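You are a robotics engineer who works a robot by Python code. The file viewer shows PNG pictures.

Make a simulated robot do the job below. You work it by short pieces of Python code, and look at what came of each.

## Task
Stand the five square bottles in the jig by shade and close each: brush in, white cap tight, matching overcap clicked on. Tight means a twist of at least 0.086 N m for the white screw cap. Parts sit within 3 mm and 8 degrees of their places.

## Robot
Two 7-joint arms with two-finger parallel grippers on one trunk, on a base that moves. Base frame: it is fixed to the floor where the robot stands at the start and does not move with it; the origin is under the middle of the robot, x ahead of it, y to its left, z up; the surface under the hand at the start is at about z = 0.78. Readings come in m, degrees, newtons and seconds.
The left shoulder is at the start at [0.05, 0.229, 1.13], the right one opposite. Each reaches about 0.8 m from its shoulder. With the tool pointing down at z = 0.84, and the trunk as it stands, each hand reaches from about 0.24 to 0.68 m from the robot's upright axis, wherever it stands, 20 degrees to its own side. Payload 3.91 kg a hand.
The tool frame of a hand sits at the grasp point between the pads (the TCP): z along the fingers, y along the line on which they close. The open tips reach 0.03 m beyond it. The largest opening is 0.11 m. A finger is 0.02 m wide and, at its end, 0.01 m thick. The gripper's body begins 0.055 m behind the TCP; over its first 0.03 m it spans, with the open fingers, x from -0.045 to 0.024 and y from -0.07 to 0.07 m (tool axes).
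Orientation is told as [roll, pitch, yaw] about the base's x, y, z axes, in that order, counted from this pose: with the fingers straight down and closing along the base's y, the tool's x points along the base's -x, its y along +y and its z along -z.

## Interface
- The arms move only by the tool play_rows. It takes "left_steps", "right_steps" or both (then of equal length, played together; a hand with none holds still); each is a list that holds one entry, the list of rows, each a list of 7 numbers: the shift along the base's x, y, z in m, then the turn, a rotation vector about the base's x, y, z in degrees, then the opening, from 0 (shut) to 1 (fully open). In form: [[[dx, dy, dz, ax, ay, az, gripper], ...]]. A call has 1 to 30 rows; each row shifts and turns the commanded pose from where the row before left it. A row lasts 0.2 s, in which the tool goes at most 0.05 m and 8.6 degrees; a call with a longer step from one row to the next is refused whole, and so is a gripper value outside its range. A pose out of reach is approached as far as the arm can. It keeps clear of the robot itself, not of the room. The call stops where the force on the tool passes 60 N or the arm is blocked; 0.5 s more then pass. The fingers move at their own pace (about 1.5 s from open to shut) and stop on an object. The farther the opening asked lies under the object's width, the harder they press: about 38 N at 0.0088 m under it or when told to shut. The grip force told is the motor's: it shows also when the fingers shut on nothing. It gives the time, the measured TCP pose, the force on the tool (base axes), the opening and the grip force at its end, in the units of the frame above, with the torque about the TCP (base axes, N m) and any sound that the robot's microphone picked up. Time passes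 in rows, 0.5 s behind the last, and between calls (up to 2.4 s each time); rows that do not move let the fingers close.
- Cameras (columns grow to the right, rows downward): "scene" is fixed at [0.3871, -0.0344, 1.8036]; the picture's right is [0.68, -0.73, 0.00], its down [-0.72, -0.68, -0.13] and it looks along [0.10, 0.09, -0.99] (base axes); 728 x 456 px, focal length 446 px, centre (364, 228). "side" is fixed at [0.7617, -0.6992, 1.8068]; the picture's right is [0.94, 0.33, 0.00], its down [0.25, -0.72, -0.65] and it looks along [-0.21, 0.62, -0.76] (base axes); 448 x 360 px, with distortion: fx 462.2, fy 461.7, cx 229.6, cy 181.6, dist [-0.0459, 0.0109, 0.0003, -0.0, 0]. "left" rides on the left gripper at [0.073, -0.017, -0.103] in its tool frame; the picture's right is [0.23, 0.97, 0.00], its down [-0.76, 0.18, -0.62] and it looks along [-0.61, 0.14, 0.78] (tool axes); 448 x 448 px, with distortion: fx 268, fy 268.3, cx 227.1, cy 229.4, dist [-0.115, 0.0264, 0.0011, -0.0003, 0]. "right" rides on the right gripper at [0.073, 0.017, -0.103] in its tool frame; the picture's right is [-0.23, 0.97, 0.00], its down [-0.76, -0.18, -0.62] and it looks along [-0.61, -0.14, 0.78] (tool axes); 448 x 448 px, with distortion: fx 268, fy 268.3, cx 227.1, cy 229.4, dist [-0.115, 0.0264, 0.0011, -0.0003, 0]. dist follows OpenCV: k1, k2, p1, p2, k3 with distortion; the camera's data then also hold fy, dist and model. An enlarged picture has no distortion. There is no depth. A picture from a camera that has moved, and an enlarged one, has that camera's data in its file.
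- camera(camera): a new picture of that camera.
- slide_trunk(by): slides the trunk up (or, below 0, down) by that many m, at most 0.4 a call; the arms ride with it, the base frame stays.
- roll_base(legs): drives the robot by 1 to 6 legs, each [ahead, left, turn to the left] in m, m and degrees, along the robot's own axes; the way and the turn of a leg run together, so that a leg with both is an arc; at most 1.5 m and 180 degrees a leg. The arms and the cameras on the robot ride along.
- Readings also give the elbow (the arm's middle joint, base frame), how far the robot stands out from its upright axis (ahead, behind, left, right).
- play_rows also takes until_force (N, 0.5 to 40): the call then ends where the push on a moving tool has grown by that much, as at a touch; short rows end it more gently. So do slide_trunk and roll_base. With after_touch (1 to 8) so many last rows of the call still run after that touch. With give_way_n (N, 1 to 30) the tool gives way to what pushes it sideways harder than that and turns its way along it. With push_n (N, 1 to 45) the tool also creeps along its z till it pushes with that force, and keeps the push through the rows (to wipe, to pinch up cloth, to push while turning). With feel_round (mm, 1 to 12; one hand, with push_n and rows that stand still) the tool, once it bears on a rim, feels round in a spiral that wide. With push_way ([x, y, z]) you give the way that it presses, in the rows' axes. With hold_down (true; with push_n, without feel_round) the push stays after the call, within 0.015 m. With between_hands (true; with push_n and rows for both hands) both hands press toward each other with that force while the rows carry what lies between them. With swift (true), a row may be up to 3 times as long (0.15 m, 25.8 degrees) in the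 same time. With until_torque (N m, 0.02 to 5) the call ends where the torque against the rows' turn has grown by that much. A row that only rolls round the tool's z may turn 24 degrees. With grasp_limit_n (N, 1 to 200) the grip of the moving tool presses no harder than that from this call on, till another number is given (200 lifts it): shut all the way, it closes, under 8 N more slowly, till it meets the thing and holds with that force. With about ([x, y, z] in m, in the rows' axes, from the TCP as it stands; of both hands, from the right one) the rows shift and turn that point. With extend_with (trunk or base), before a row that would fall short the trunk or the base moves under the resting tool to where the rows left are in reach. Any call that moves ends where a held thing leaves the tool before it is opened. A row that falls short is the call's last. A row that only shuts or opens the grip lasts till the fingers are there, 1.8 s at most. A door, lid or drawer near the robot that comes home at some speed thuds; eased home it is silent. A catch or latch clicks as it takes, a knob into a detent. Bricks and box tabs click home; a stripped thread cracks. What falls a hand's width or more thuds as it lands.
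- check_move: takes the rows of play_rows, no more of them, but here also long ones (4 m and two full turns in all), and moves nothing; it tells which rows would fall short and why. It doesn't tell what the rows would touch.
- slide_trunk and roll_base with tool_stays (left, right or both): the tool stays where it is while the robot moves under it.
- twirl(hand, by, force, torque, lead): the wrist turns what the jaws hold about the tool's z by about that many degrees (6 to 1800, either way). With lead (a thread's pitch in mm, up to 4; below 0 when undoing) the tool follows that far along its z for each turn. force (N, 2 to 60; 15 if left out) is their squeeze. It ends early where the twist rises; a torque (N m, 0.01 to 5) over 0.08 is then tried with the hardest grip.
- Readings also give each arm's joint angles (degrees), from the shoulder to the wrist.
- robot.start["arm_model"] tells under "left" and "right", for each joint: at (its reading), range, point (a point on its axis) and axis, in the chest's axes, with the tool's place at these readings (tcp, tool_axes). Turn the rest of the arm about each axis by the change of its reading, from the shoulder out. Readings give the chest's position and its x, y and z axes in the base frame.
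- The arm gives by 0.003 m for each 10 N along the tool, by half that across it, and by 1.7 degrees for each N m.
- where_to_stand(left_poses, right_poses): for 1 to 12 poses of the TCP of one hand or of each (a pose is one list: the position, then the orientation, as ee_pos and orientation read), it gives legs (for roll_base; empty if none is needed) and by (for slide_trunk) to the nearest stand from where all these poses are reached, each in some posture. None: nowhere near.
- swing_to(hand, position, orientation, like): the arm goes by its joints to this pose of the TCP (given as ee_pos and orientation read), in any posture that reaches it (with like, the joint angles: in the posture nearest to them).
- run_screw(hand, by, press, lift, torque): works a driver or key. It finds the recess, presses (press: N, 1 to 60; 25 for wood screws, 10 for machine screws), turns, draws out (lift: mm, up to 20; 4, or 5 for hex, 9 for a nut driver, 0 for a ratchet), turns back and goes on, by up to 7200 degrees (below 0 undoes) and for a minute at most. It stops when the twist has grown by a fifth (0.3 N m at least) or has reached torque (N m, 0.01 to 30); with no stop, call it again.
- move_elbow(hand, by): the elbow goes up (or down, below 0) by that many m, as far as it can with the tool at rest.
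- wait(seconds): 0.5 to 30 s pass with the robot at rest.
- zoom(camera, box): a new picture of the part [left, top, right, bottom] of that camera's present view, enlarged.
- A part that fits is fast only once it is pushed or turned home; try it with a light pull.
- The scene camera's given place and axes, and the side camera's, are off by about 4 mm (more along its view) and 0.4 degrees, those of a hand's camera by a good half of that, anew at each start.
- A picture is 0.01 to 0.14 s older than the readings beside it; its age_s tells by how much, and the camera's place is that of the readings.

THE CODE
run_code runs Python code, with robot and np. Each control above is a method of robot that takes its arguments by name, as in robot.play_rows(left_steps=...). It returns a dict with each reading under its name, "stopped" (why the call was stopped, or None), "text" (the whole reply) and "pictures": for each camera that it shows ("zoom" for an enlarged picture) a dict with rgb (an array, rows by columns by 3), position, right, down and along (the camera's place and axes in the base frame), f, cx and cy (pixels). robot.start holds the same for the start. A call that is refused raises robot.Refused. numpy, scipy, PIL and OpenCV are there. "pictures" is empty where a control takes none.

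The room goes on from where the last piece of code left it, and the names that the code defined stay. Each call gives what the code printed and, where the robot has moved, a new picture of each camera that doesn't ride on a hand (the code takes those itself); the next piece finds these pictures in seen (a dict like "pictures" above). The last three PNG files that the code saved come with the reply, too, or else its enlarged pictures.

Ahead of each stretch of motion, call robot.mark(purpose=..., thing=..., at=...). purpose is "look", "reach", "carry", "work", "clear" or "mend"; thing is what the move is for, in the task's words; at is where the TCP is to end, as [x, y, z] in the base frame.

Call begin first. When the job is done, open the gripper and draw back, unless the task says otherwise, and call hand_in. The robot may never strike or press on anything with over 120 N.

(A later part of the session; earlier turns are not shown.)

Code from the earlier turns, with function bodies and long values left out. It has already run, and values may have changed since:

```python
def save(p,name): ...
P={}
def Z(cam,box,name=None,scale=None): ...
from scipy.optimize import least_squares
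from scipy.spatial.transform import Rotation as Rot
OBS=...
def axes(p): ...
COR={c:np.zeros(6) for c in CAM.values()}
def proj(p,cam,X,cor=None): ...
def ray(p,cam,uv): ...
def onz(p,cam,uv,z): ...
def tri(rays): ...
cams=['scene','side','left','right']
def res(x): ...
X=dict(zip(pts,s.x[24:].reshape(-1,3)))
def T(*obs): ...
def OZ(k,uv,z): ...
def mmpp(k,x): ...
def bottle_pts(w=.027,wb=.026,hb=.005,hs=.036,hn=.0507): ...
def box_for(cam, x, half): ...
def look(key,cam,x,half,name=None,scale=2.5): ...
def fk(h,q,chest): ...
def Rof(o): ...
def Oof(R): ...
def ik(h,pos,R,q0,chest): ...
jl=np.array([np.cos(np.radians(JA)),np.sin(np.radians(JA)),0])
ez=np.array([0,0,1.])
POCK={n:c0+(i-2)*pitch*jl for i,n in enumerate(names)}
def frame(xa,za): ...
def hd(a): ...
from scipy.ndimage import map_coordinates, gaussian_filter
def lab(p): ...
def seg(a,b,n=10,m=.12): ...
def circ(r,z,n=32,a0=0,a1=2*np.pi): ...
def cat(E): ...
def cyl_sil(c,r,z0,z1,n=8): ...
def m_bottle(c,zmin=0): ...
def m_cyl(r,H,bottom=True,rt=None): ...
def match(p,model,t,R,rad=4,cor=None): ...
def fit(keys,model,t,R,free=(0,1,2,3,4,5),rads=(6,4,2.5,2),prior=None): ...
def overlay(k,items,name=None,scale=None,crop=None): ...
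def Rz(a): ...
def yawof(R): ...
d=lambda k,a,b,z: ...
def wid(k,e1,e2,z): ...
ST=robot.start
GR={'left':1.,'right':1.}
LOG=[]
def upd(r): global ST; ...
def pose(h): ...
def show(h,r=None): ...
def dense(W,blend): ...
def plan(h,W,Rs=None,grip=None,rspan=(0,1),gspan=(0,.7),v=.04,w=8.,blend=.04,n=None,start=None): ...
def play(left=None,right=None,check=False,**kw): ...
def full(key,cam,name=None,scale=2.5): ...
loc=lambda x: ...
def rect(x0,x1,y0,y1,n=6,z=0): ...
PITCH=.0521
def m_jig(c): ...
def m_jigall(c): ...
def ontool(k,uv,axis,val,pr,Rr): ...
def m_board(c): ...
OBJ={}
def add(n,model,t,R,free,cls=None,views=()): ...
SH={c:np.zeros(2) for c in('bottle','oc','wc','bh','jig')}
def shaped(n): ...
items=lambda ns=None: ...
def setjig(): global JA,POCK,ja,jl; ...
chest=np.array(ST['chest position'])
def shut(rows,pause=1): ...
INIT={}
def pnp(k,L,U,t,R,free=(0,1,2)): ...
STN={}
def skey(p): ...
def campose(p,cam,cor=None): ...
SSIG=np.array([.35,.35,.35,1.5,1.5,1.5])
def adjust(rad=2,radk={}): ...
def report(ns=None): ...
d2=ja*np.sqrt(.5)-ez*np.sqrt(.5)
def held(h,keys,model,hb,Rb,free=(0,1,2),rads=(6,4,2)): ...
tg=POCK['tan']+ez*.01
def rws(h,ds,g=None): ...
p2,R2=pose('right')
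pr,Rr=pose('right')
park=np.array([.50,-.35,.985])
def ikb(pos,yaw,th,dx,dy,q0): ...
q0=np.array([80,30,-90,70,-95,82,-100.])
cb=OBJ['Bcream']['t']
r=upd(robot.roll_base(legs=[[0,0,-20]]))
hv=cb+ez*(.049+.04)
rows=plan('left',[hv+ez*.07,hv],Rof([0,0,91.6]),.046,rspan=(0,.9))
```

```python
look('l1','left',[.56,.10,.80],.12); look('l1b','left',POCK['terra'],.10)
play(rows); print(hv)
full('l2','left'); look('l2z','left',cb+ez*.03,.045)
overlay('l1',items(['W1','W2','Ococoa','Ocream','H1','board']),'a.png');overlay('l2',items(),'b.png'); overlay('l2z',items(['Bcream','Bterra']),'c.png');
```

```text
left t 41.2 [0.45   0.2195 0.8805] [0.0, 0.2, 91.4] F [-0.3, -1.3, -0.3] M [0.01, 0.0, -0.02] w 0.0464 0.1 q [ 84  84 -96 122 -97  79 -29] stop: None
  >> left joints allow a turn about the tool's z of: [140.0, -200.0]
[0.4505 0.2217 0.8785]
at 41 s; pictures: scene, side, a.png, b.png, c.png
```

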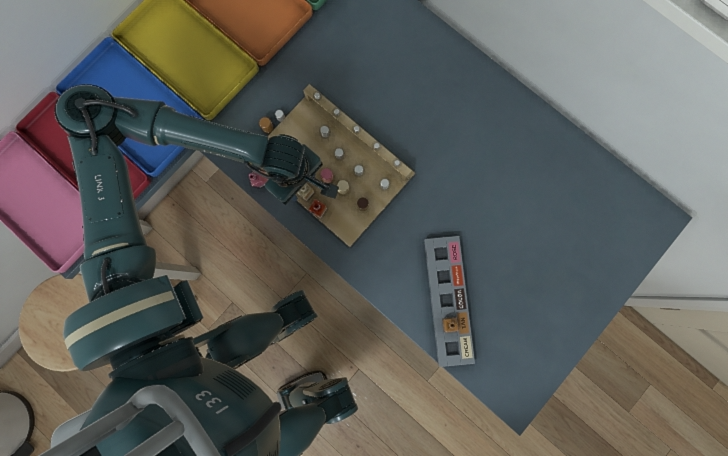

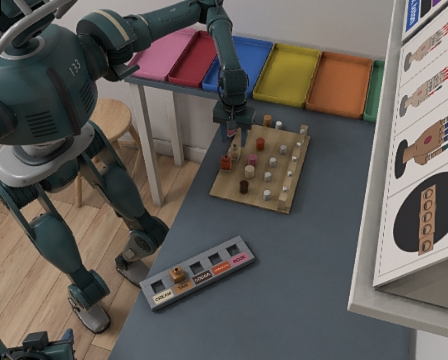

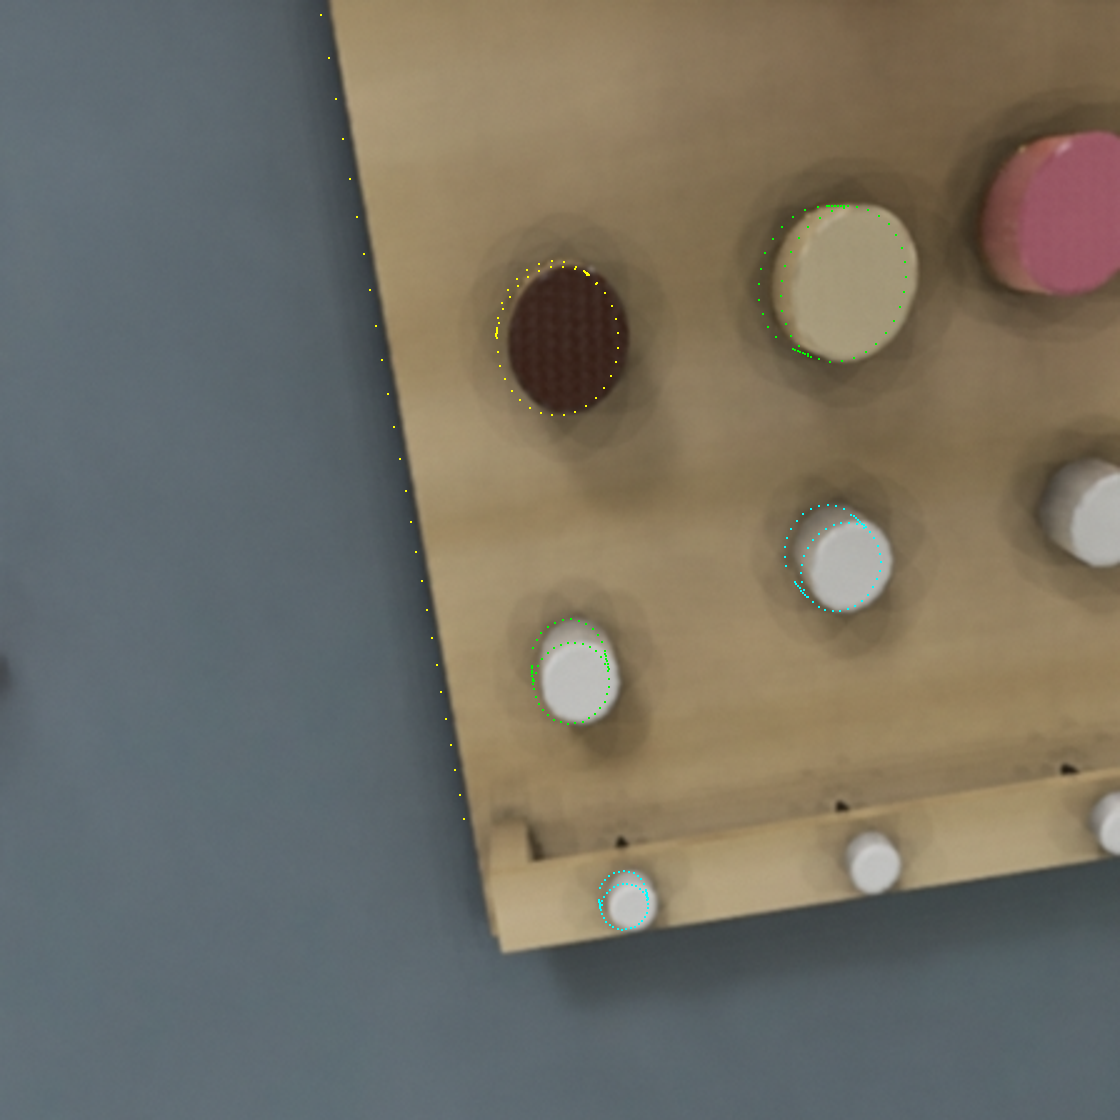

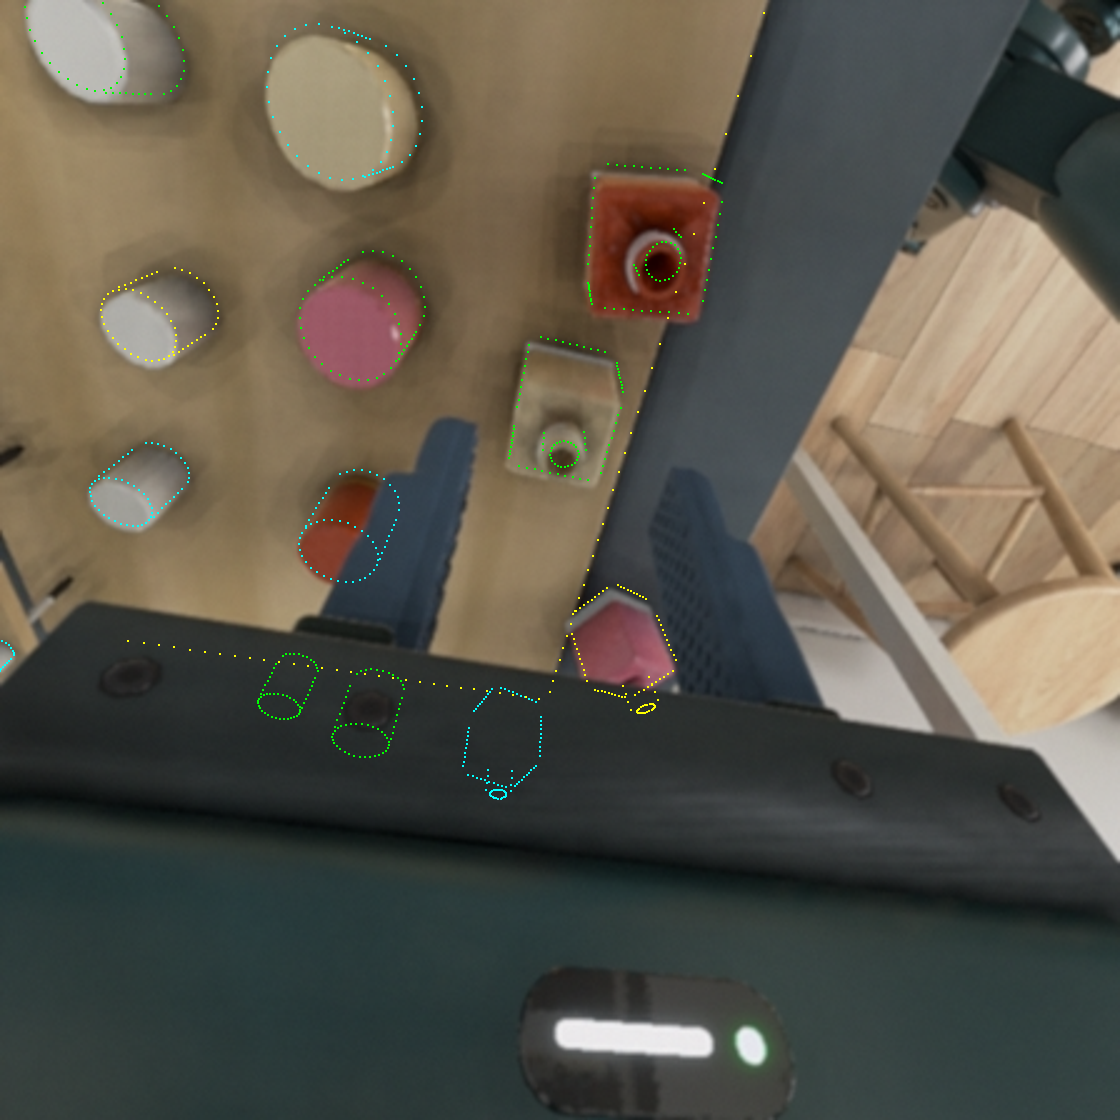

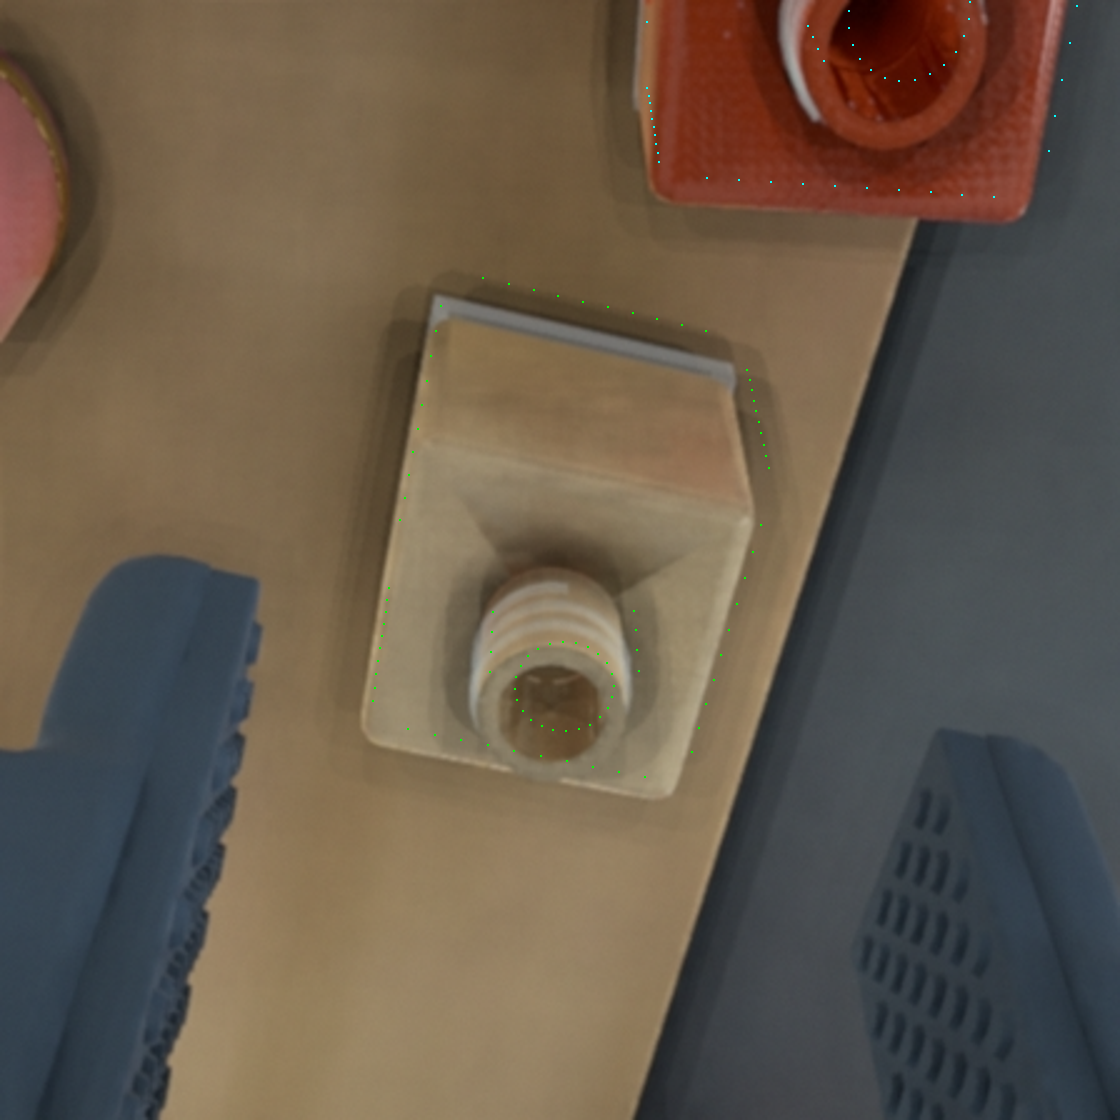

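```python
ODO=np.zeros(3)
for k,p in P.items(): p['ep']=1 if k in('l1','l1b','l2','l2z') else 0
def campose(p,cam,cor=None):
    c=cor[cam] if cor else COR[cam]+(STN.get(skey(p),0) if 'cam' in p and cam in('left','right') else 0)
    if 'M' not in p: p['M']=axes(p)
    M=p['M']; o,M=p['position']+M@c[:3], M@Rot.from_rotvec(c[3:]).as_matrix()
    if cam in('scene','side') or p.get('ep',1)==0:
        od=cor['odo'] if cor else ODO; cs,sn=np.cos(od[2]),np.sin(od[2]); Q=np.array([[cs,-sn,0],[sn,cs,0],[0,0,1]]); o=Q@o+[od[0],od[1],0]; M=Q@M
    return o,M
def adjust(rad=2,radk={}):
    global ODO
    Ms=[]
    for n,o in OBJ.items():
        for k in o['views']:
            t,R=INIT.pop((n,k),(o['t'],o['R']))
            L,U,N=match(P[k],shaped(n),t,R,radk.get(k,rad))
            if len(L)>3: Ms.append((n,k,L,U,N))
    on=list(OBJ); off={}; i=27
    for n in on: off[n]=i; i+=len(OBJ[n]['free'])
    for c in SH: off['#'+c]=i; i+=2
    sts=sorted({skey(P[k]) for n,k,*_ in Ms if P[k]['cam'] in('left','right')})
    for s_ in sts: off[s_]=i; i+=6
    x=np.zeros(i); x[:24]=np.concatenate([COR[c] for c in cams])*1000; x[24:27]=ODO*1000
    for s_ in sts: x[off[s_]:off[s_]+6]=STN.get(s_,np.zeros(6))*1000
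    def ps(x,n):
        o=OBJ[n]; v=np.zeros(6); v[o['free']]=x[off[n]:off[n]+len(o['free'])]; return o['t']+v[:3]*1e-3,Rot.from_rotvec(v[3:]*.01).as_matrix()@o['R']
    def blk(x,m):
        n,k,L,U,N=m; o=OBJ[n]; p=P[k]; c=p['cam']; j=6*cams.index(c); t,R=ps(x,n)
        if o['cls']: s=x[off['#'+o['cls']]:][:2]*.01; L=L*[1+s[0],1+s[0],1+s[1]]
        cc={c:(x[j:j+6]+(x[off[skey(p)]:][:6] if c in('left','right') else 0))*1e-3,'odo':x[24:27]*1e-3}
        return ((proj(p,c,L@R.T+t,cc)-U)*N).sum(1)
    def pri(x):
        r=[x[6*j:6*j+6]/((1 if c in('scene','side') else .55)*np.array([3,3,5,5,5,5])) for j,c in enumerate(cams)]+[x[24:27]/[4,4,8]]
        for g in sorted({o.get('zg') for o in OBJ.values()}-{None}):
            z=np.array([OBJ[n]['t'][2]*1000+x[off[n]+2] for n in on if OBJ[n].get('zg')==g]); r.append((z-z.mean())/.05)
        for s_ in sts: r.append(x[off[s_]:][:6]/SSIG)
        for c in SH: r.append((x[off['#'+c]:][:2]*.01+SH[c])/.03)
        r.append(x[27:]*.01); return np.concatenate(r)
    for it_ in range(2):
        rs=[blk(x,m) for m in Ms]; rp=pri(x); st=np.r_[0,np.cumsum([len(r) for r in rs])]; r=np.concatenate(rs); Jm=np.zeros((len(r),len(x))); E=np.eye(len(x))*1e-3
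        if it_==0: Jp=np.array([(pri(x+e)-rp)/1e-3 for e in E]).T
        sig=np.zeros(len(r))
        for mi,m in enumerate(Ms):
            n,k=m[:2]; c=P[k]['cam']; dd=list(range(6*cams.index(c),6*cams.index(c)+6))+list(range(off[n],off[n]+len(OBJ[n]['free'])))+[24,25,26]
            if OBJ[n]['cls']: dd+=[off['#'+OBJ[n]['cls']],off['#'+OBJ[n]['cls']]+1]
            if c in('left','right'): dd+=list(range(off[skey(P[k])],off[skey(P[k])]+6))
            for j in dd: Jm[st[mi]:st[mi+1],j]=(blk(x+E[j],m)-rs[mi])/1e-3
            sig[st[mi]:st[mi+1]]=np.hypot(.7,(.0001 if OBJ[n]['cls']=='jig' else .0003)*P[k]['f']/np.linalg.norm(OBJ[n]['t']-P[k]['position']))
        dx=np.zeros(len(x))
        for q_ in range(10):
            w=1/(1+((r+Jm@dx)/(sig*.6*(1 if q_>3 or it_ else 10)))**2)/sig**2
            H=(Jm*w[:,None]).T@Jm+Jp.T@Jp; dx=-np.linalg.solve(H,(Jm*w[:,None]).T@r+Jp.T@rp)
        x=x+dx
    new={n:ps(x,n) for n in on}
    for j,c in enumerate(cams): COR[c]=x[6*j:6*j+6]*1e-3
    ODO=x[24:27]*1e-3
    for n in on: OBJ[n]['t'],OBJ[n]['R']=new[n]
    for c in SH: SH[c]=(1+SH[c])*(1+x[off['#'+c]:][:2]*.01)-1
    for s_ in sts: STN[s_]=x[off[s_]:][:6]*1e-3
    return np.median(np.abs(r+Jm@dx)),np.sqrt(np.diag(np.linalg.inv(H))),off
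sh=np.array([.0005,.0024,0]); ODO[:2]=sh[:2]
for o in OBJ.values(): o['t']=o['t']+sh
for n in('W1','W2','W3','Ococoa','Ocream','Orose','H1','H2','board'): OBJ[n]['views'].add('l1')
for n in('W2','W3','W4','Ocream','Orose','Bcream','Bterra'): OBJ[n]['views'].add('l2')
OBJ['Bcream']['views'].add('l2z'); OBJ['J']['views'].add('l1b')
overlay('l1b',items(['J']),'a.png')
e,sd,off=adjust(2,{'l2z':6,'l2':3,'l1':3,'l1b':3})
for _ in range(2): e,sd,off=adjust()
report(['J','board','Bcream','Bterra','Bcocoa','Brose']); print(ODO*1000,sd[24:27],[(k[0],(v*1000).round(2).tolist()) for k,v in STN.items()]); setjig()
print([ontool('l2z',u,2,.03,*pose('left'))*1000 for u in[(259,580),(938,729),(853,952)]])
overlay('l1b',items(['J']),'a.png');overlay('l2z',items(['Bcream','Bterra']),'c.png');
```

```text
scene [-1.6333  2.6091  0.3774] [ 0.1871 -0.3838 -0.0155] sd [0.76 0.73 0.57]
side [ 0.1646  0.4655 -0.145 ] [-0.0105 -0.2329  0.1776] sd [1.03 0.67 0.74]
left [-1.8649  1.3267  3.2934] [-0.0248  0.2943  0.0244] sd [0.33 0.43 0.47]
right [-2.7508  1.3992 -0.1772] [ 0.0098 -0.1388  0.1647] sd [0.3  0.39 0.45]
{'bottle': [0.01, -0.029], 'oc': [0.008, -0.05], 'wc': [0.005, -0.085], 'bh': [0.007, -0.021], 'jig': [-0.001, 0.0]}
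J [ 0.4882 -0.1762  0.8028] 48.52 [0.67 0.4  0.47]
board [0.4287 0.0632 0.7883] 1.88 [0.41 0.39 0.47]
Bcream [0.4507 0.2241 0.7895] 1.44 [0.44 0.38 0.47]
Bterra [0.4413 0.1739 0.7894] 11.08 [0.41 0.38 0.47]
Bcocoa [0.4359 0.4033 0.7821] -18.02 [0.65 0.41 0.53]
Brose [0.405  0.3187 0.7858] -29.48 [0.54 0.42 0.49]
[-0.1322  2.6852 -0.8053] [0.4983 0.8991 1.6663] [('left', [-0.1, 0.09, -0.09, -0.65, 1.06, -0.02]), ('right', [0.2, 0.53, -0.06, -0.23, 0.12, 0.99]), ('right', [0.06, 0.33, -0.2, -0.87, -0.02, 0.23]), ('right', [-0.3, -0.16, -0.1, 0.59, -0.9, -0.45]), ('right', [-0.08, -0.64, 0.36, 0.56, 0.07, 0.09]), ('left', [0.04, 0.1, -0.1, 0.12, 0.88, -0.37]), ('left', [-0.02, -0.13, 0.24, 0.4, -0.42, 0.52])]
[array([  6.3999, -23.6458,  30.    ]), array([ 6.1858, 25.0185, 30.    ]), array([-13.4963,  25.1458,  30.    ])]
at 41 s; pictures: a.png, c.png
```

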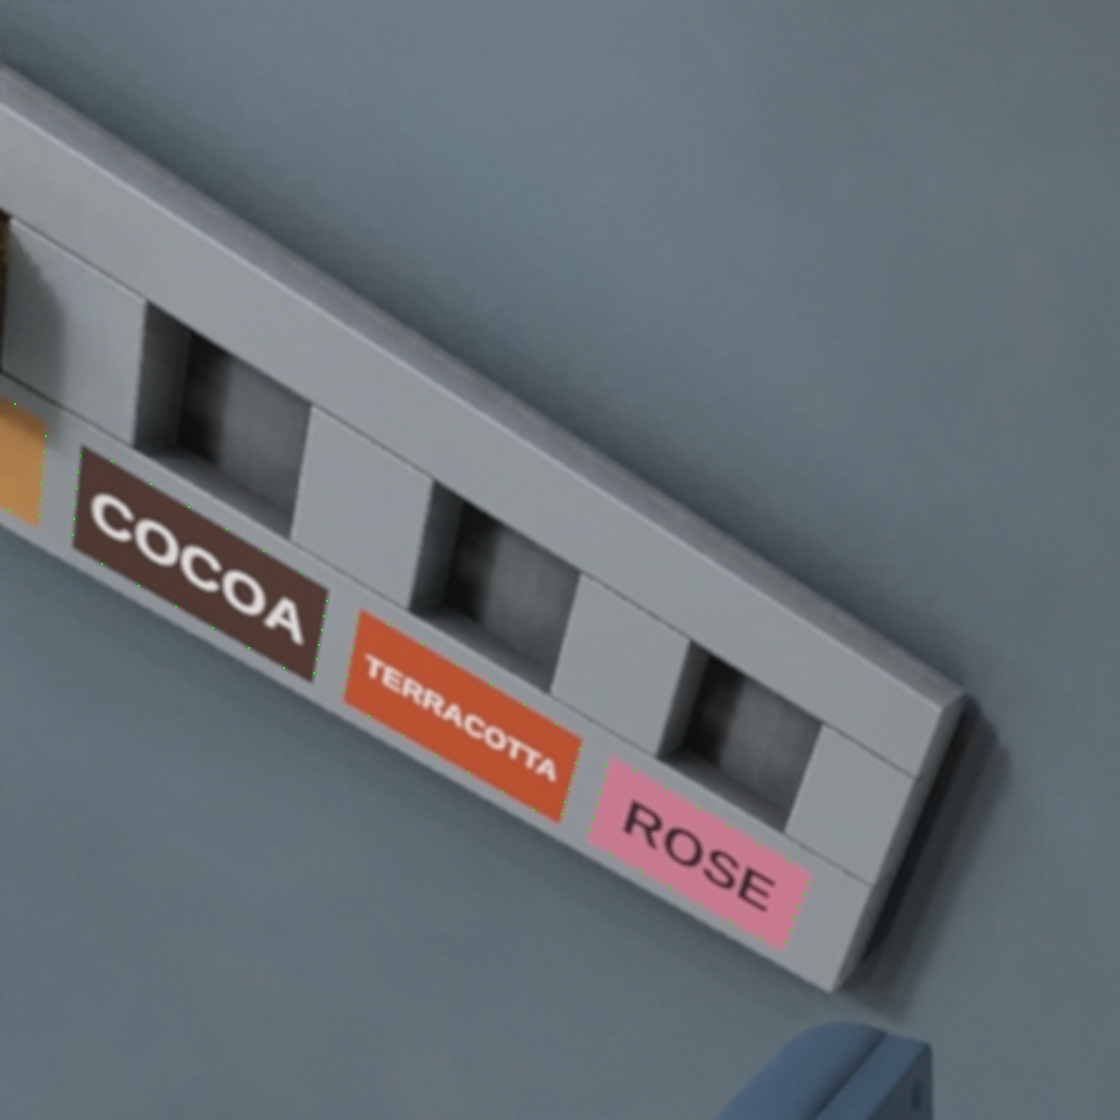

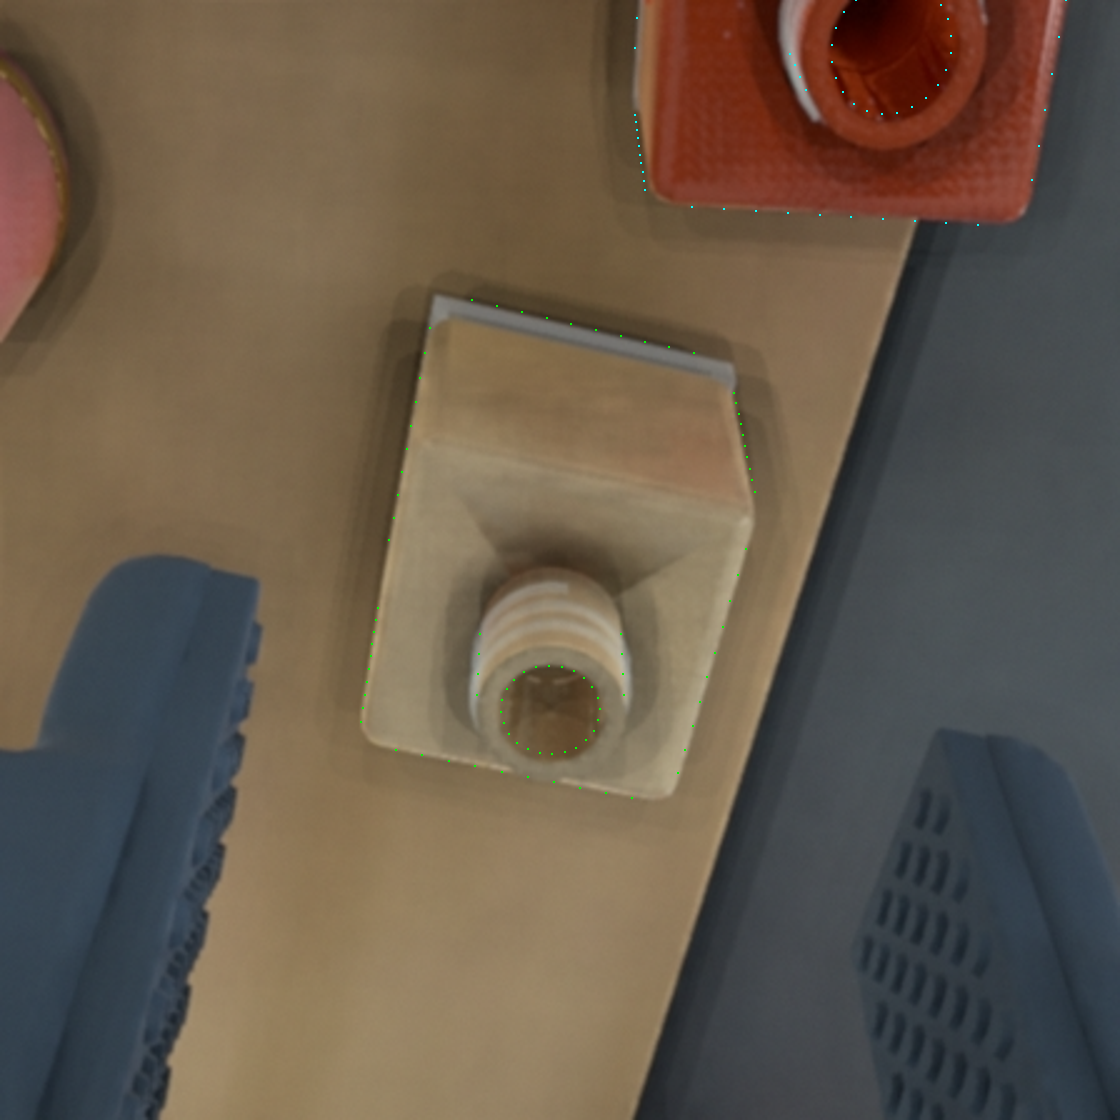

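```python
def camtool(k,log):
    p=P[k]; h=p['cam']; pr=np.array(log[h+'_ee_pos']); Rr=Rof(log[h+'_orientation']); M=axes(p)
    return (p['position']-pr)@Rr,Rr.T@M
def intool(k,uv,z,log):
    p=P[k]; o,M=camtool(k,log); c=COR[p['cam']]; o=o+M@c[:3]; M=M@Rot.from_rotvec(c[3:]).as_matrix(); uv=np.array(uv)/p['scale']
    d_=M@np.array([(uv[0]-p['cx'])/p['f'],(uv[1]-p['cy'])/p['f'],1]); return o+d_*(z-o[2])/d_[2]
print(camtool('r2z',LOG[1])[0],camtool('l2z',LOG[-1])[0])
for z in(.03,.027):
    print('R',[intool('r2z',u,z,LOG[1])[:2]*1000 for u in[(214,845),(298,1065),(958,682)]])
    print('L',[intool('l2z',u,z,LOG[-1])[:2]*1000 for u in[(938,729),(853,952),(259,580)]])
look('s10','side',cb+ez*.05,.06,'a.png')
pl,Rl=pose('left')
def m_fing(w):
    def f(c): return cat([seg([x,s*w/2,-.02],[x,s*w/2,.03],12,0) for x in(-.01,.01) for s in(1,-1)]+[seg([-.01,s*w/2,.03],[.01,s*w/2,.03],8,0) for s in(1,-1)])
    return f
overlay('s10',[(m_fing(.0464),pl,Rl)]+items(['Bcream']),'a.png'); overlay('l2z',[(m_fing(.0464),pl,Rl)],'b.png');
```

```text
[ 0.0728  0.018  -0.1026] [ 0.0715 -0.0165 -0.1022]
R [array([  9.2755, -26.143 ]), array([ -9.8007, -26.1656]), array([ 9.2932, 26.2539])]
L [array([ 6.197 , 24.8206]), array([-13.4665,  24.9326]), array([  6.4423, -23.7918])]
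R [array([ 10.6942, -25.2183]), array([ -7.9539, -25.2403]), array([10.7114, 26.0026])]
L [array([ 7.6199, 23.8453]), array([-11.5913,  23.9547]), array([  7.8596, -23.6488])]
at 41 s; pictures: a.png, b.png
```

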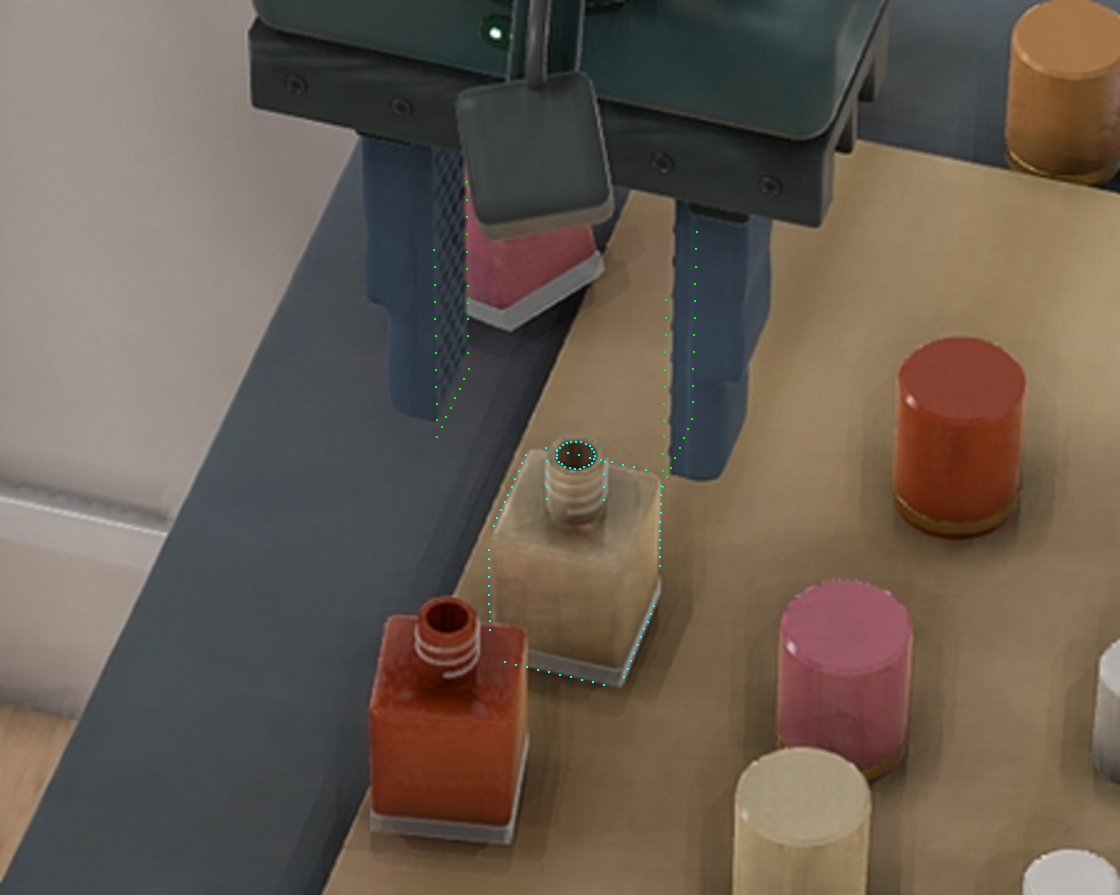

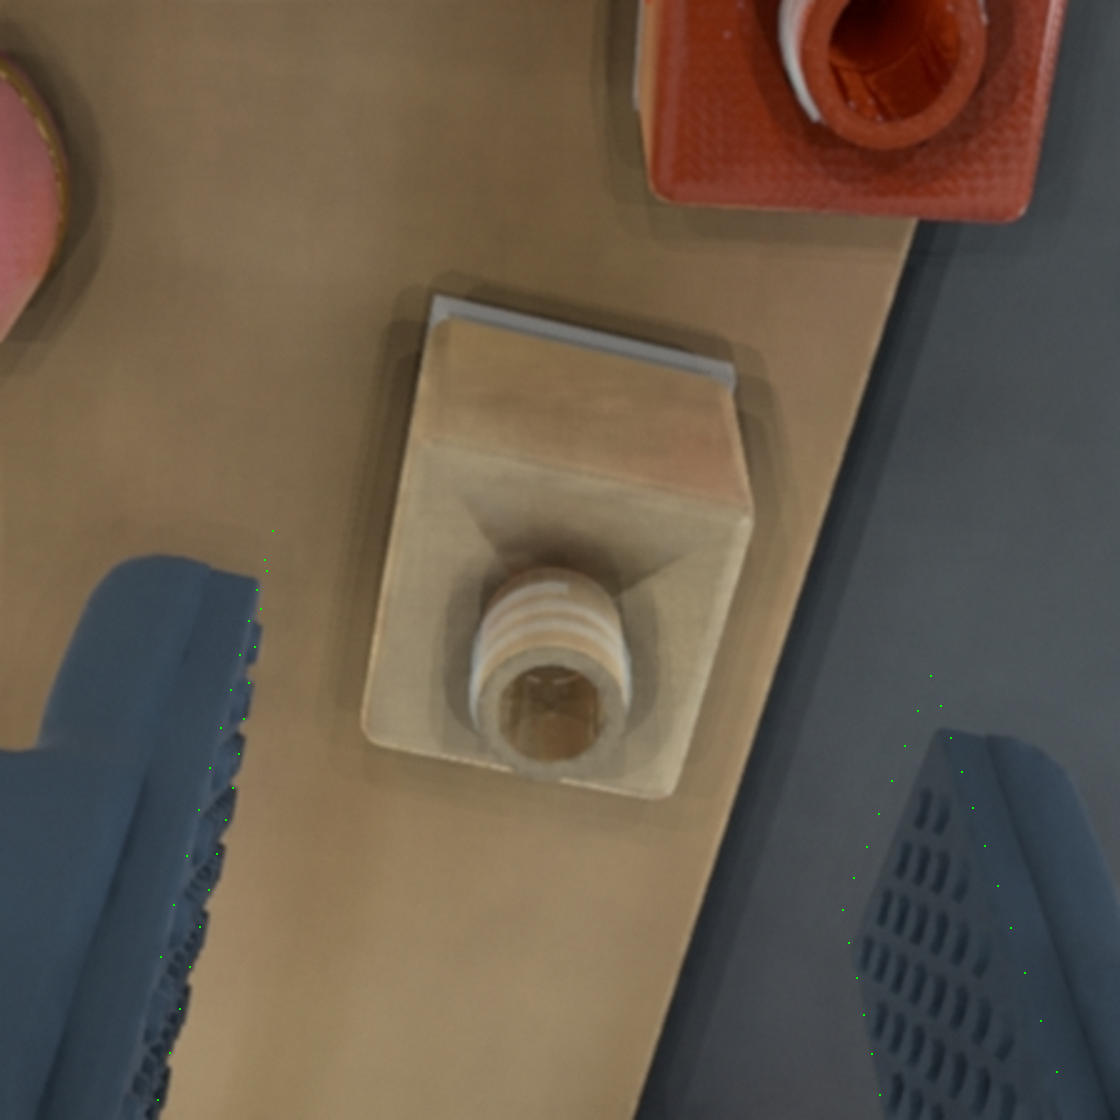

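```python
print([round(l['time'],1) for l in LOG])
tl={l['time']:l for l in LOG}
for k,l in [('rA',robot.start),('r1',LOG[0]),('r2',LOG[1]),('r3z',LOG[2]),('r5',LOG[3]),('r6z',LOG[4]),('r7z',LOG[5]),('r8z',LOG[6]),('lA',robot.start),('l1',LOG[8]),('l2',LOG[9])]:
    o,M=camtool(k,l); h=P[k]['cam']; 
    print(k,(o*1000).round(1),np.degrees(Rot.from_matrix(M).as_rotvec()).round(2), 'fk diff',((np.array(l['chest position'])+np.array(l['chest axes']).T@fk(h,l[h+'_joint angles'],np.zeros(3))[0]-l[h+'_ee_pos'])*1000).round(1))
```

```text
[3.5, 5.5, 7.8, 12.7, 13.5, 15.0, 32.5, 35.9, 37.5, 41.2]
rA [  73.2   16.4 -102.7] [-27.46 -34.53  98.7 ] fk diff [ 0.9 -1.  -0.2]
r1 [  72.8   18.1 -102.6] [-27.42 -34.61  98.69] fk diff [-0.1  0.4  0.2]
r2 [  72.8   18.  -102.6] [-27.47 -34.56  98.74] fk diff [ 0.7 -0.4  0.3]
r3z [  72.7   18.9 -103. ] [-27.24 -34.61  98.6 ] fk diff [0.2 0.6 0.1]
r5 [  73.3   19.  -104.6] [-27.48 -34.67  98.73] fk diff [ 2.1 -0.8  0.3]
r6z [  73.8   16.3 -103.6] [-27.53 -34.59  98.77] fk diff [1.7 0.6 1. ]
r7z [  73.9   17.2 -102.7] [-27.43 -34.49  98.81] fk diff [ 1.3 -0.4  0.2]
r8z [  74.2   17.4 -102.7] [-27.49 -34.65  98.64] fk diff [ 1.6 -0.9  0. ]
lA [  75.2  -17.1 -102.9] [-32.5  -25.79  73.55] fk diff [-0.3 -0.9  0.7]
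l1 [  74.8  -15.1 -103.4] [-32.43 -25.71  73.71] fk diff [-0.1  0.5  0.5]
l2 [  71.5  -16.5 -102.2] [-32.7  -25.71  73.8 ] fk diff [-1.3  1.1 -0.1]
at 41 s; pictures: none, as the robot has not moved
```

```python
x=-PITCH; LT=[[x+.02305,-.0415,0],[x-.02305,-.0415,0],[x-.02305,-.0195,0],[x+.02305,-.0195,0]]
JRm=OBJ['J']['R']; prev=None
for k,l,U in [('r5z',LOG[3],[(49,248),(836,38),(850,271),(183,438)]),('r6z',LOG[4],[(111,299),(745,135),(759,306),(226,436)]),('r7z',LOG[5],[(116,308),(749,143),(758,310),(222,440)]),('r8z',LOG[6],[(131,334),(779,182),(775,320),(229,444)])]:
    f=pnp(k,LT,U,OBJ['J']['t'],JRm); f=fit([k],shaped('J'),f[0],f[1],(0,1,2),rads=(3,2,2))
    o,M=campose(P[k],'right'); o=o-(f[0]-OBJ['J']['t']); Rr=Rof(l['right_orientation']); 
    Mt=camtool('r2',LOG[1])[1]; Rt=axes(P[k])@Mt.T
    tcp=o-Rt@np.array([.073,.017,-.103]); tc=P[k]['position']-Rt@np.array([.073,.017,-.103]); rd=np.array(l['right_ee_pos'])
    if prev is None: prev=(tcp,tc,rd)
    print(k,round(f[2],2),'true',((tcp-prev[0])@JRm*1000).round(2),'cam',((tc-prev[1])@JRm*1000).round(2),'read',((rd-prev[2])@JRm*1000).round(2))
print('cmd',(np.array([.4679,-.2288,.8512])-LOG[3]['right_ee_pos'])@JRm*1000)
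```

```text
r5z 0.16 true [0. 0. 0.] cam [0. 0. 0.] read [0. 0. 0.]
r6z 0.18 true [-2.71  3.43 -8.45] cam [ -1.22   3.56 -10.85] read [-3.77  3.21 -9.7 ]
r7z 0.17 true [ -1.01   3.16 -10.36] cam [  0.59   3.61 -12.49] read [ -1.11   2.76 -10.4 ]
r8z 0.2 true [ -0.76   3.01 -22.81] cam [  0.34   3.4  -24.92] read [ -1.25   2.77 -22.9 ]
cmd [-1.7854  3.2268 -6.9   ]
at 41 s; pictures: none, as the robot has not moved
```

```python
import inspect
NOM={'left':np.array([.073,-.01725,-.103]),'right':np.array([.073,.01725,-.103])}
MT={'left':Rot.from_matrix([camtool(k,l)[1] for k,l in[('lA',robot.start),('l1',LOG[8]),('l2',LOG[9])]]).mean().as_matrix(),
    'right':Rot.from_matrix([camtool(k,l)[1] for k,l in[('rA',robot.start),('r2',LOG[1]),('r5',LOG[3]),('r6z',LOG[4]),('r7z',LOG[5])]]).mean().as_matrix()}
def mount(h,c=None):
    c=COR[h] if c is None else c; return NOM[h]+MT[h]@c[:3],MT[h]@Rot.from_rotvec(c[3:]).as_matrix()
def intool(k,uv,z,c=None):
    p=P[k]; o,M=mount(p['cam'],c); uv=np.array(uv)/p['scale']; d_=M@np.array([(uv[0]-p['cx'])/p['f'],(uv[1]-p['cy'])/p['f'],1]); return o+d_*(z-o[2])/d_[2]
FING={'right':('r2z',[(214,845),(298,1065),(958,682)]),'left':('l2z',[(938,729),(853,952),(259,580)])}
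def fingres(h,c):
    k,U=FING[h]; a,b,d_=[intool(k,u,.03,c) for u in U]; return np.array([((a[0]+d_[0])/2+b[0])/2/.0004,(a[1]+d_[1])/2/.00015])
print(fingres('left',COR['left'])*[.4,.15],fingres('right',COR['right'])*[.4,.15])
# average both noisy sources of the hand's place in the pictures taken so far
for k,p in P.items():
    if p.get('cam') in('left','right') and 'avg' not in p:
        h=p['cam']; l=min([robot.start]+LOG,key=lambda l:np.linalg.norm(np.array(l[h+'_ee_pos'])+Rof(l[h+'_orientation'])@NOM[h]-p['position']) + (0 if l is robot.start else 1e-3*(k[1].isupper())))
        q=np.array(l[h+'_ee_pos'])+Rof(l[h+'_orientation'])@NOM[h]; assert np.linalg.norm(q-p['position'])<.004,k
        old_=skey(p); p['position']=(p['position']+q)/2; p['avg']=1; STN[skey(p)]=STN.get(old_,np.zeros(6))+np.r_[axes(p).T@(p['position']-q),0,0,0]
SSIG=np.array([.7,.7,.7,1.5,1.5,1.5])
EXTRA=lambda x: np.r_[fingres('left',x[12:18]*1e-3),fingres('right',x[18:24]*1e-3)]
def adjust(rad=2,radk={}):
    global ODO
    Ms=[]
    for n,o in OBJ.items():
        for k in o['views']:
            t,R=INIT.pop((n,k),(o['t'],o['R']))
            L,U,N=match(P[k],shaped(n),t,R,radk.get(k,rad))
            if len(L)>3: Ms.append((n,k,L,U,N))
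    on=list(OBJ); off={}; i=27
    for n in on: off[n]=i; i+=len(OBJ[n]['free'])
    for c in SH: off['#'+c]=i; i+=2
    sts=sorted({skey(P[k]) for n,k,*_ in Ms if P[k]['cam'] in('left','right')})
    for s_ in sts: off[s_]=i; i+=6
    x=np.zeros(i); x[:24]=np.concatenate([COR[c] for c in cams])*1000; x[24:27]=ODO*1000
    for s_ in sts: x[off[s_]:off[s_]+6]=STN.get(s_,np.zeros(6))*1000
    def ps(x,n):
        o=OBJ[n]; v=np.zeros(6); v[o['free']]=x[off[n]:off[n]+len(o['free'])]; return o['t']+v[:3]*1e-3,Rot.from_rotvec(v[3:]*.01).as_matrix()@o['R']
    def blk(x,m):
        n,k,L,U,N=m; o=OBJ[n]; p=P[k]; c=p['cam']; j=6*cams.index(c); t,R=ps(x,n)
        if o['cls']: s=x[off['#'+o['cls']]:][:2]*.01; L=L*[1+s[0],1+s[0],1+s[1]]
        cc={c:(x[j:j+6]+(x[off[skey(p)]:][:6] if c in('left','right') else 0))*1e-3,'odo':x[24:27]*1e-3}
        return ((proj(p,c,L@R.T+t,cc)-U)*N).sum(1)
    def pri(x):
        r=[x[6*j:6*j+6]/((1 if c in('scene','side') else .55)*np.array([3,3,5,5,5,5])) for j,c in enumerate(cams)]+[x[24:27]/[3,3,6],EXTRA(x)]
        for g in sorted({o.get('zg') for o in OBJ.values()}-{None}):
            z=np.array([OBJ[n]['t'][2]*1000+x[off[n]+2] for n in on if OBJ[n].get('zg')==g]); r.append((z-z.mean())/.05)
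        for s_ in sts: r.append(x[off[s_]:][:6]/SSIG)
        for c in SH: r.append((x[off['#'+c]:][:2]*.01+SH[c])/.03)
        r.append(x[27:]*.01); return np.concatenate(r)
    for it_ in range(2):
        rs=[blk(x,m) for m in Ms]; rp=pri(x); st=np.r_[0,np.cumsum([len(r) for r in rs])]; r=np.concatenate(rs); Jm=np.zeros((len(r),len(x))); E=np.eye(len(x))*1e-3
        if it_==0: Jp=np.array([(pri(x+e)-rp)/1e-3 for e in E]).T
        sig=np.zeros(len(r))
        for mi,m in enumerate(Ms):
            n,k=m[:2]; c=P[k]['cam']; dd=list(range(6*cams.index(c),6*cams.index(c)+6))+list(range(off[n],off[n]+len(OBJ[n]['free'])))+[24,25,26]
            if OBJ[n]['cls']: dd+=[off['#'+OBJ[n]['cls']],off['#'+OBJ[n]['cls']]+1]
            if c in('left','right'): dd+=list(range(off[skey(P[k])],off[skey(P[k])]+6))
            for j in dd: Jm[st[mi]:st[mi+1],j]=(blk(x+E[j],m)-rs[mi])/1e-3
            sig[st[mi]:st[mi+1]]=np.hypot(.7,(.0001 if OBJ[n]['cls']=='jig' else .0003)*P[k]['f']/np.linalg.norm(OBJ[n]['t']-P[k]['position']))
        dx=np.zeros(len(x))
        for q_ in range(10):
            w=1/(1+((r+Jm@dx)/(sig*.6*(1 if q_>3 or it_ else 10)))**2)/sig**2
            H=(Jm*w[:,None]).T@Jm+Jp.T@Jp; dx=-np.linalg.solve(H,(Jm*w[:,None]).T@r+Jp.T@rp)
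        x=x+dx
    new={n:ps(x,n) for n in on}
    for j,c in enumerate(cams): COR[c]=x[6*j:6*j+6]*1e-3
    ODO=x[24:27]*1e-3
    for n in on: OBJ[n]['t'],OBJ[n]['R']=new[n]
    for c in SH: SH[c]=(1+SH[c])*(1+x[off['#'+c]:][:2]*.01)-1
    for s_ in sts: STN[s_]=x[off[s_]:][:6]*1e-3
    return np.median(np.abs(r+Jm@dx)),np.sqrt(np.diag(np.linalg.inv(H))),off
for _ in range(3): e,sd,off=adjust()
report(['J','board','Bcream','Bterra','Bcocoa','Brose']); print(e,ODO*1000,sd[24:27]); setjig()
for k in off:
    if isinstance(k,tuple): print(k[0],(STN[k]*1000).round(2))
print(fingres('left',COR['left'])*[.4,.15],fingres('right',COR['right'])*[.4,.15])
def tcp_of(k):
    p=P[k]; o,M=campose(p,p['cam']); om,Mm=mount(p['cam']); R=M@Mm.T; return o-R@om,R
print(tcp_of('l2z')[0],Oof(tcp_of('l2z')[1]),'cmd',hv,'read',ST['left_ee_pos'])
```

```text
[-2.2637 -0.4564] [-0.2777 -0.6969]
scene [-2.0001  2.5227  1.5943] [ 0.1913 -0.4142 -0.0164] sd [0.8  0.77 0.66]
side [0.2907 0.8267 1.4467] [ 0.0083 -0.2425  0.1811] sd [1.12 0.72 0.8 ]
left [-1.0367 -0.2374  3.8201] [-0.0123  0.3115  0.0208] sd [0.22 0.35 0.67]
right [-2.1922  0.8048  0.5061] [ 0.0202 -0.1348  0.1613] sd [0.23 0.36 0.62]
{'bottle': [0.01, -0.029], 'oc': [0.008, -0.05], 'wc': [0.005, -0.085], 'bh': [0.007, -0.02], 'jig': [-0.001, 0.0]}
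J [ 0.488  -0.1773  0.8017] 48.53 [0.8  0.57 0.58]
board [0.4285 0.062  0.7873] 1.89 [0.59 0.57 0.58]
Bcream [0.4504 0.2229 0.7885] 1.45 [0.58 0.56 0.58]
Bterra [0.441  0.1727 0.7885] 11.12 [0.57 0.56 0.58]
Bcocoa [0.4356 0.4021 0.7812] -17.99 [0.74 0.58 0.63]
Brose [0.4047 0.3174 0.7848] -29.47 [0.65 0.58 0.6 ]
0.26418982464543567 [ 0.0276  0.5219 -0.5861] [0.692  0.9766 1.6012]
left [-0.05  0.46  0.13 -0.88  1.22  0.28]
left [-0.04  0.56  0.28 -0.19  0.94 -0.34]
left [-0.61  0.2   0.05  0.12 -0.9   0.18]
right [0.03 0.52 0.03 0.97 0.02 0.91]
right [-0.36  0.24  0.05 -0.66 -0.72  0.04]
right [-0.5  -0.18 -0.14  0.17 -0.38 -0.17]
right [-0.24 -0.8   0.04 -0.11 -0.09 -0.02]
[-0.3959 -0.0115] [ 0.153 -0.027]
[0.4492 0.221  0.8803] [ 0.1917  0.1411 91.3661] cmd [0.4505 0.2217 0.8785] read [0.45, 0.2195, 0.8805]
at 41 s; pictures: none, as the robot has not moved
```

```python
def look(key,cam,x,half,name=None,scale=None,box=None):
    scale=scale or (2 if cam=='scene' else 2.5)
    p=Z(cam,box or box_for(cam,x,half),name,scale); p['cam']=cam; p['scale']=scale; p['ep']=1
    if cam in('left','right'):
        q=np.array(ST[cam+'_ee_pos'])+Rof(ST[cam+'_orientation'])@NOM[cam]; p['position']=(p['position']+q)/2; p['avg']=1
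    P[key]=p; OBS.setdefault(key,(scale,{})); return p
def full(key,cam,name=None): return look(key,cam,None,None,name,box=[0,0,448,448])
def gradimg(p):
    if 'gx' not in p:
        I=gaussian_filter(lab(p),(.8,.8,0)); p['gy'],p['gx']=np.gradient(I,axis=(0,1))
    return p['gx'],p['gy']
def score(p,W,Tw,D):
    # edge strength for world points W (tangents Tw) under world shifts D
    u0=proj(p,p['cam'],W); d=proj(p,p['cam'],W+1e-4*Tw)-u0; d/=np.linalg.norm(d,axis=1)[:,None]+1e-12
    H_,W_=p['rgb'].shape[:2]; o,M=campose(p,p['cam']); ok=(u0[:,0]>5)&(u0[:,1]>5)&(u0[:,0]<W_-5)&(u0[:,1]<H_-5)&(((W-o)@M)[:,2]>0)
    if ok.sum()==0: return np.zeros(len(D))
    u=np.round(proj(p,p['cam'],W[ok][None]+D[:,None])-.5).astype(int); gx,gy=gradimg(p); iy,ix=np.clip(u[...,1],0,H_-1),np.clip(u[...,0],0,W_-1)
    g=np.linalg.norm(-gx[iy,ix]*d[ok,1][None,:,None]+gy[iy,ix]*d[ok,0][None,:,None],axis=-1); return np.sqrt(np.minimum(g,10)).sum(1)
def grid(r,st,rz,sz): 
    a=np.arange(-r,r+1e-9,st); z=np.arange(-rz,rz+1e-9,sz) if rz else [0]; return np.array(np.meshgrid(a,a,z)).reshape(3,-1).T
def wpts(p,its):
    o,M=campose(p,p['cam']); E=[]
    for m,t,R in its: L,T_=m(R.T@(o-t)); E.append((L@R.T+t,T_@R.T))
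    return cat(E)
def search(keys,model,t,R,r=.003,rz=0,st=.0003):
    D=grid(r,st,rz,.0005); s=sum(score(P[k],*wpts(P[k],[(model,t,R)]),D) for k in keys); return t+D[s.argmax()]
def locate(keys,objs,verbose=True):
    p0=P[keys[0]]; h=p0['cam']; sk=skey(p0); STN[sk]=np.zeros(6); its=items(objs)
    D=grid(.0028,.00035,.002,.0005); s=sum(score(P[k],*wpts(P[k],its),D) for k in keys); s=s*(1-.004*(D**2).sum(1)*1e6)
    STN[sk][:3]=-p0['M'].T@D[s.argmax()]
    for rad in(3,2,2):
        Ms=[]
        for k in keys:
            for m,t,R in its:
                L,U,N=match(P[k],m,t,R,rad)
                if len(L): Ms.append((P[k],L@R.T+t,U,N))
        def f(x):
            cc={h:COR[h]+x*1e-3,'odo':ODO}; return np.concatenate([((proj(p,h,W,cc)-U)*N).sum(1) for p,W,U,N in Ms]+[x/np.array([.8,.8,.8,1,1,1])*.6])
        s=least_squares(f,STN[sk]*1000,loss='soft_l1',f_scale=.6); STN[sk]=s.x*1e-3
    t,R=tcp_of(keys[0]); TP[h]=(t,R)
    if verbose: print('located',t,Oof(R).round(2),'stn',s.x.round(2),'res',np.median(np.abs(s.fun)).round(2),len(s.fun))
    return t,R
TP={'left':tcp_of('l2z')}
def go(h,W,R=None,grip=None,**k): return plan(h,W,R,grip,start=TP[h],**k)
def run(h,rows,**kw):
    t,R=TP[h]; r=play(**{h:rows},**kw); rows=np.array(rows)
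    if r['stopped'] or 'push_n' in kw: TP[h]=pose(h)
    else:
        for q in rows: R=Rot.from_rotvec(np.radians(q[3:6])).as_matrix()@R
        TP[h]=(t+rows[:,:3].sum(0),R)
    return r
cb=OBJ['Bcream']['t']; g=cb+ez*.049
run('left',shut(go('left',[g+ez*.02,g],Rof([0,0,91.45]),.04,v=.015)),grasp_limit_n=25); print(g)
full('l3','left'); look('l3z','left',cb+ez*.025,.04)
locate(['l3'],['W2','W3','W4','Ocream','Orose','Bterra'])
def inhand(keys,n,free=(0,1),r=.002,R=None):
    o=OBJ[n]; R=o['R'] if R is None else R; t=search(keys,shaped(n),o['t'],R,r); f=fit(keys,shaped(n),t,R,free,rads=(3,2)); tp,Rp=TP['left']
    print('moved',(f[0]-o['t'])*1000,'in tool',(f[0]-tp)@Rp*1000,round(yawof(f[1]),2),round(f[2],2)); return (f[0]-tp)@Rp,Rp.T@f[1],f
hb,hR,f=inhand(['l3z'],'Bcream')
overlay('l3',items(),'a.png'); overlay('l3z',[(shaped('Bcream'),f[0],f[1])],'b.png');
```

```text
left t 43.4 [0.452  0.2235 0.8356] [-0.2, -0.1, 92.0] F [-0.4, -0.5, -0.5] M [0.0, 0.03, -0.01] w 0.0279 22.0 q [  78   82  -99  119 -102   72  -28] stop: None
  >> left joints allow a turn about the tool's z of: [140.0, -200.0]
[0.4504 0.2229 0.8375]
located [0.4508 0.2241 0.835 ] [-0.03 -0.26 91.78] stn [ 0.49  0.02  0.42 -2.69  0.82  1.91] res 0.42 291
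moved [0.6444 0.3972 0.    ] in tool [ 1.063  -0.2344 46.466 ] 1.45 0.77
at 43 s; pictures: scene, side, a.png, b.png
```

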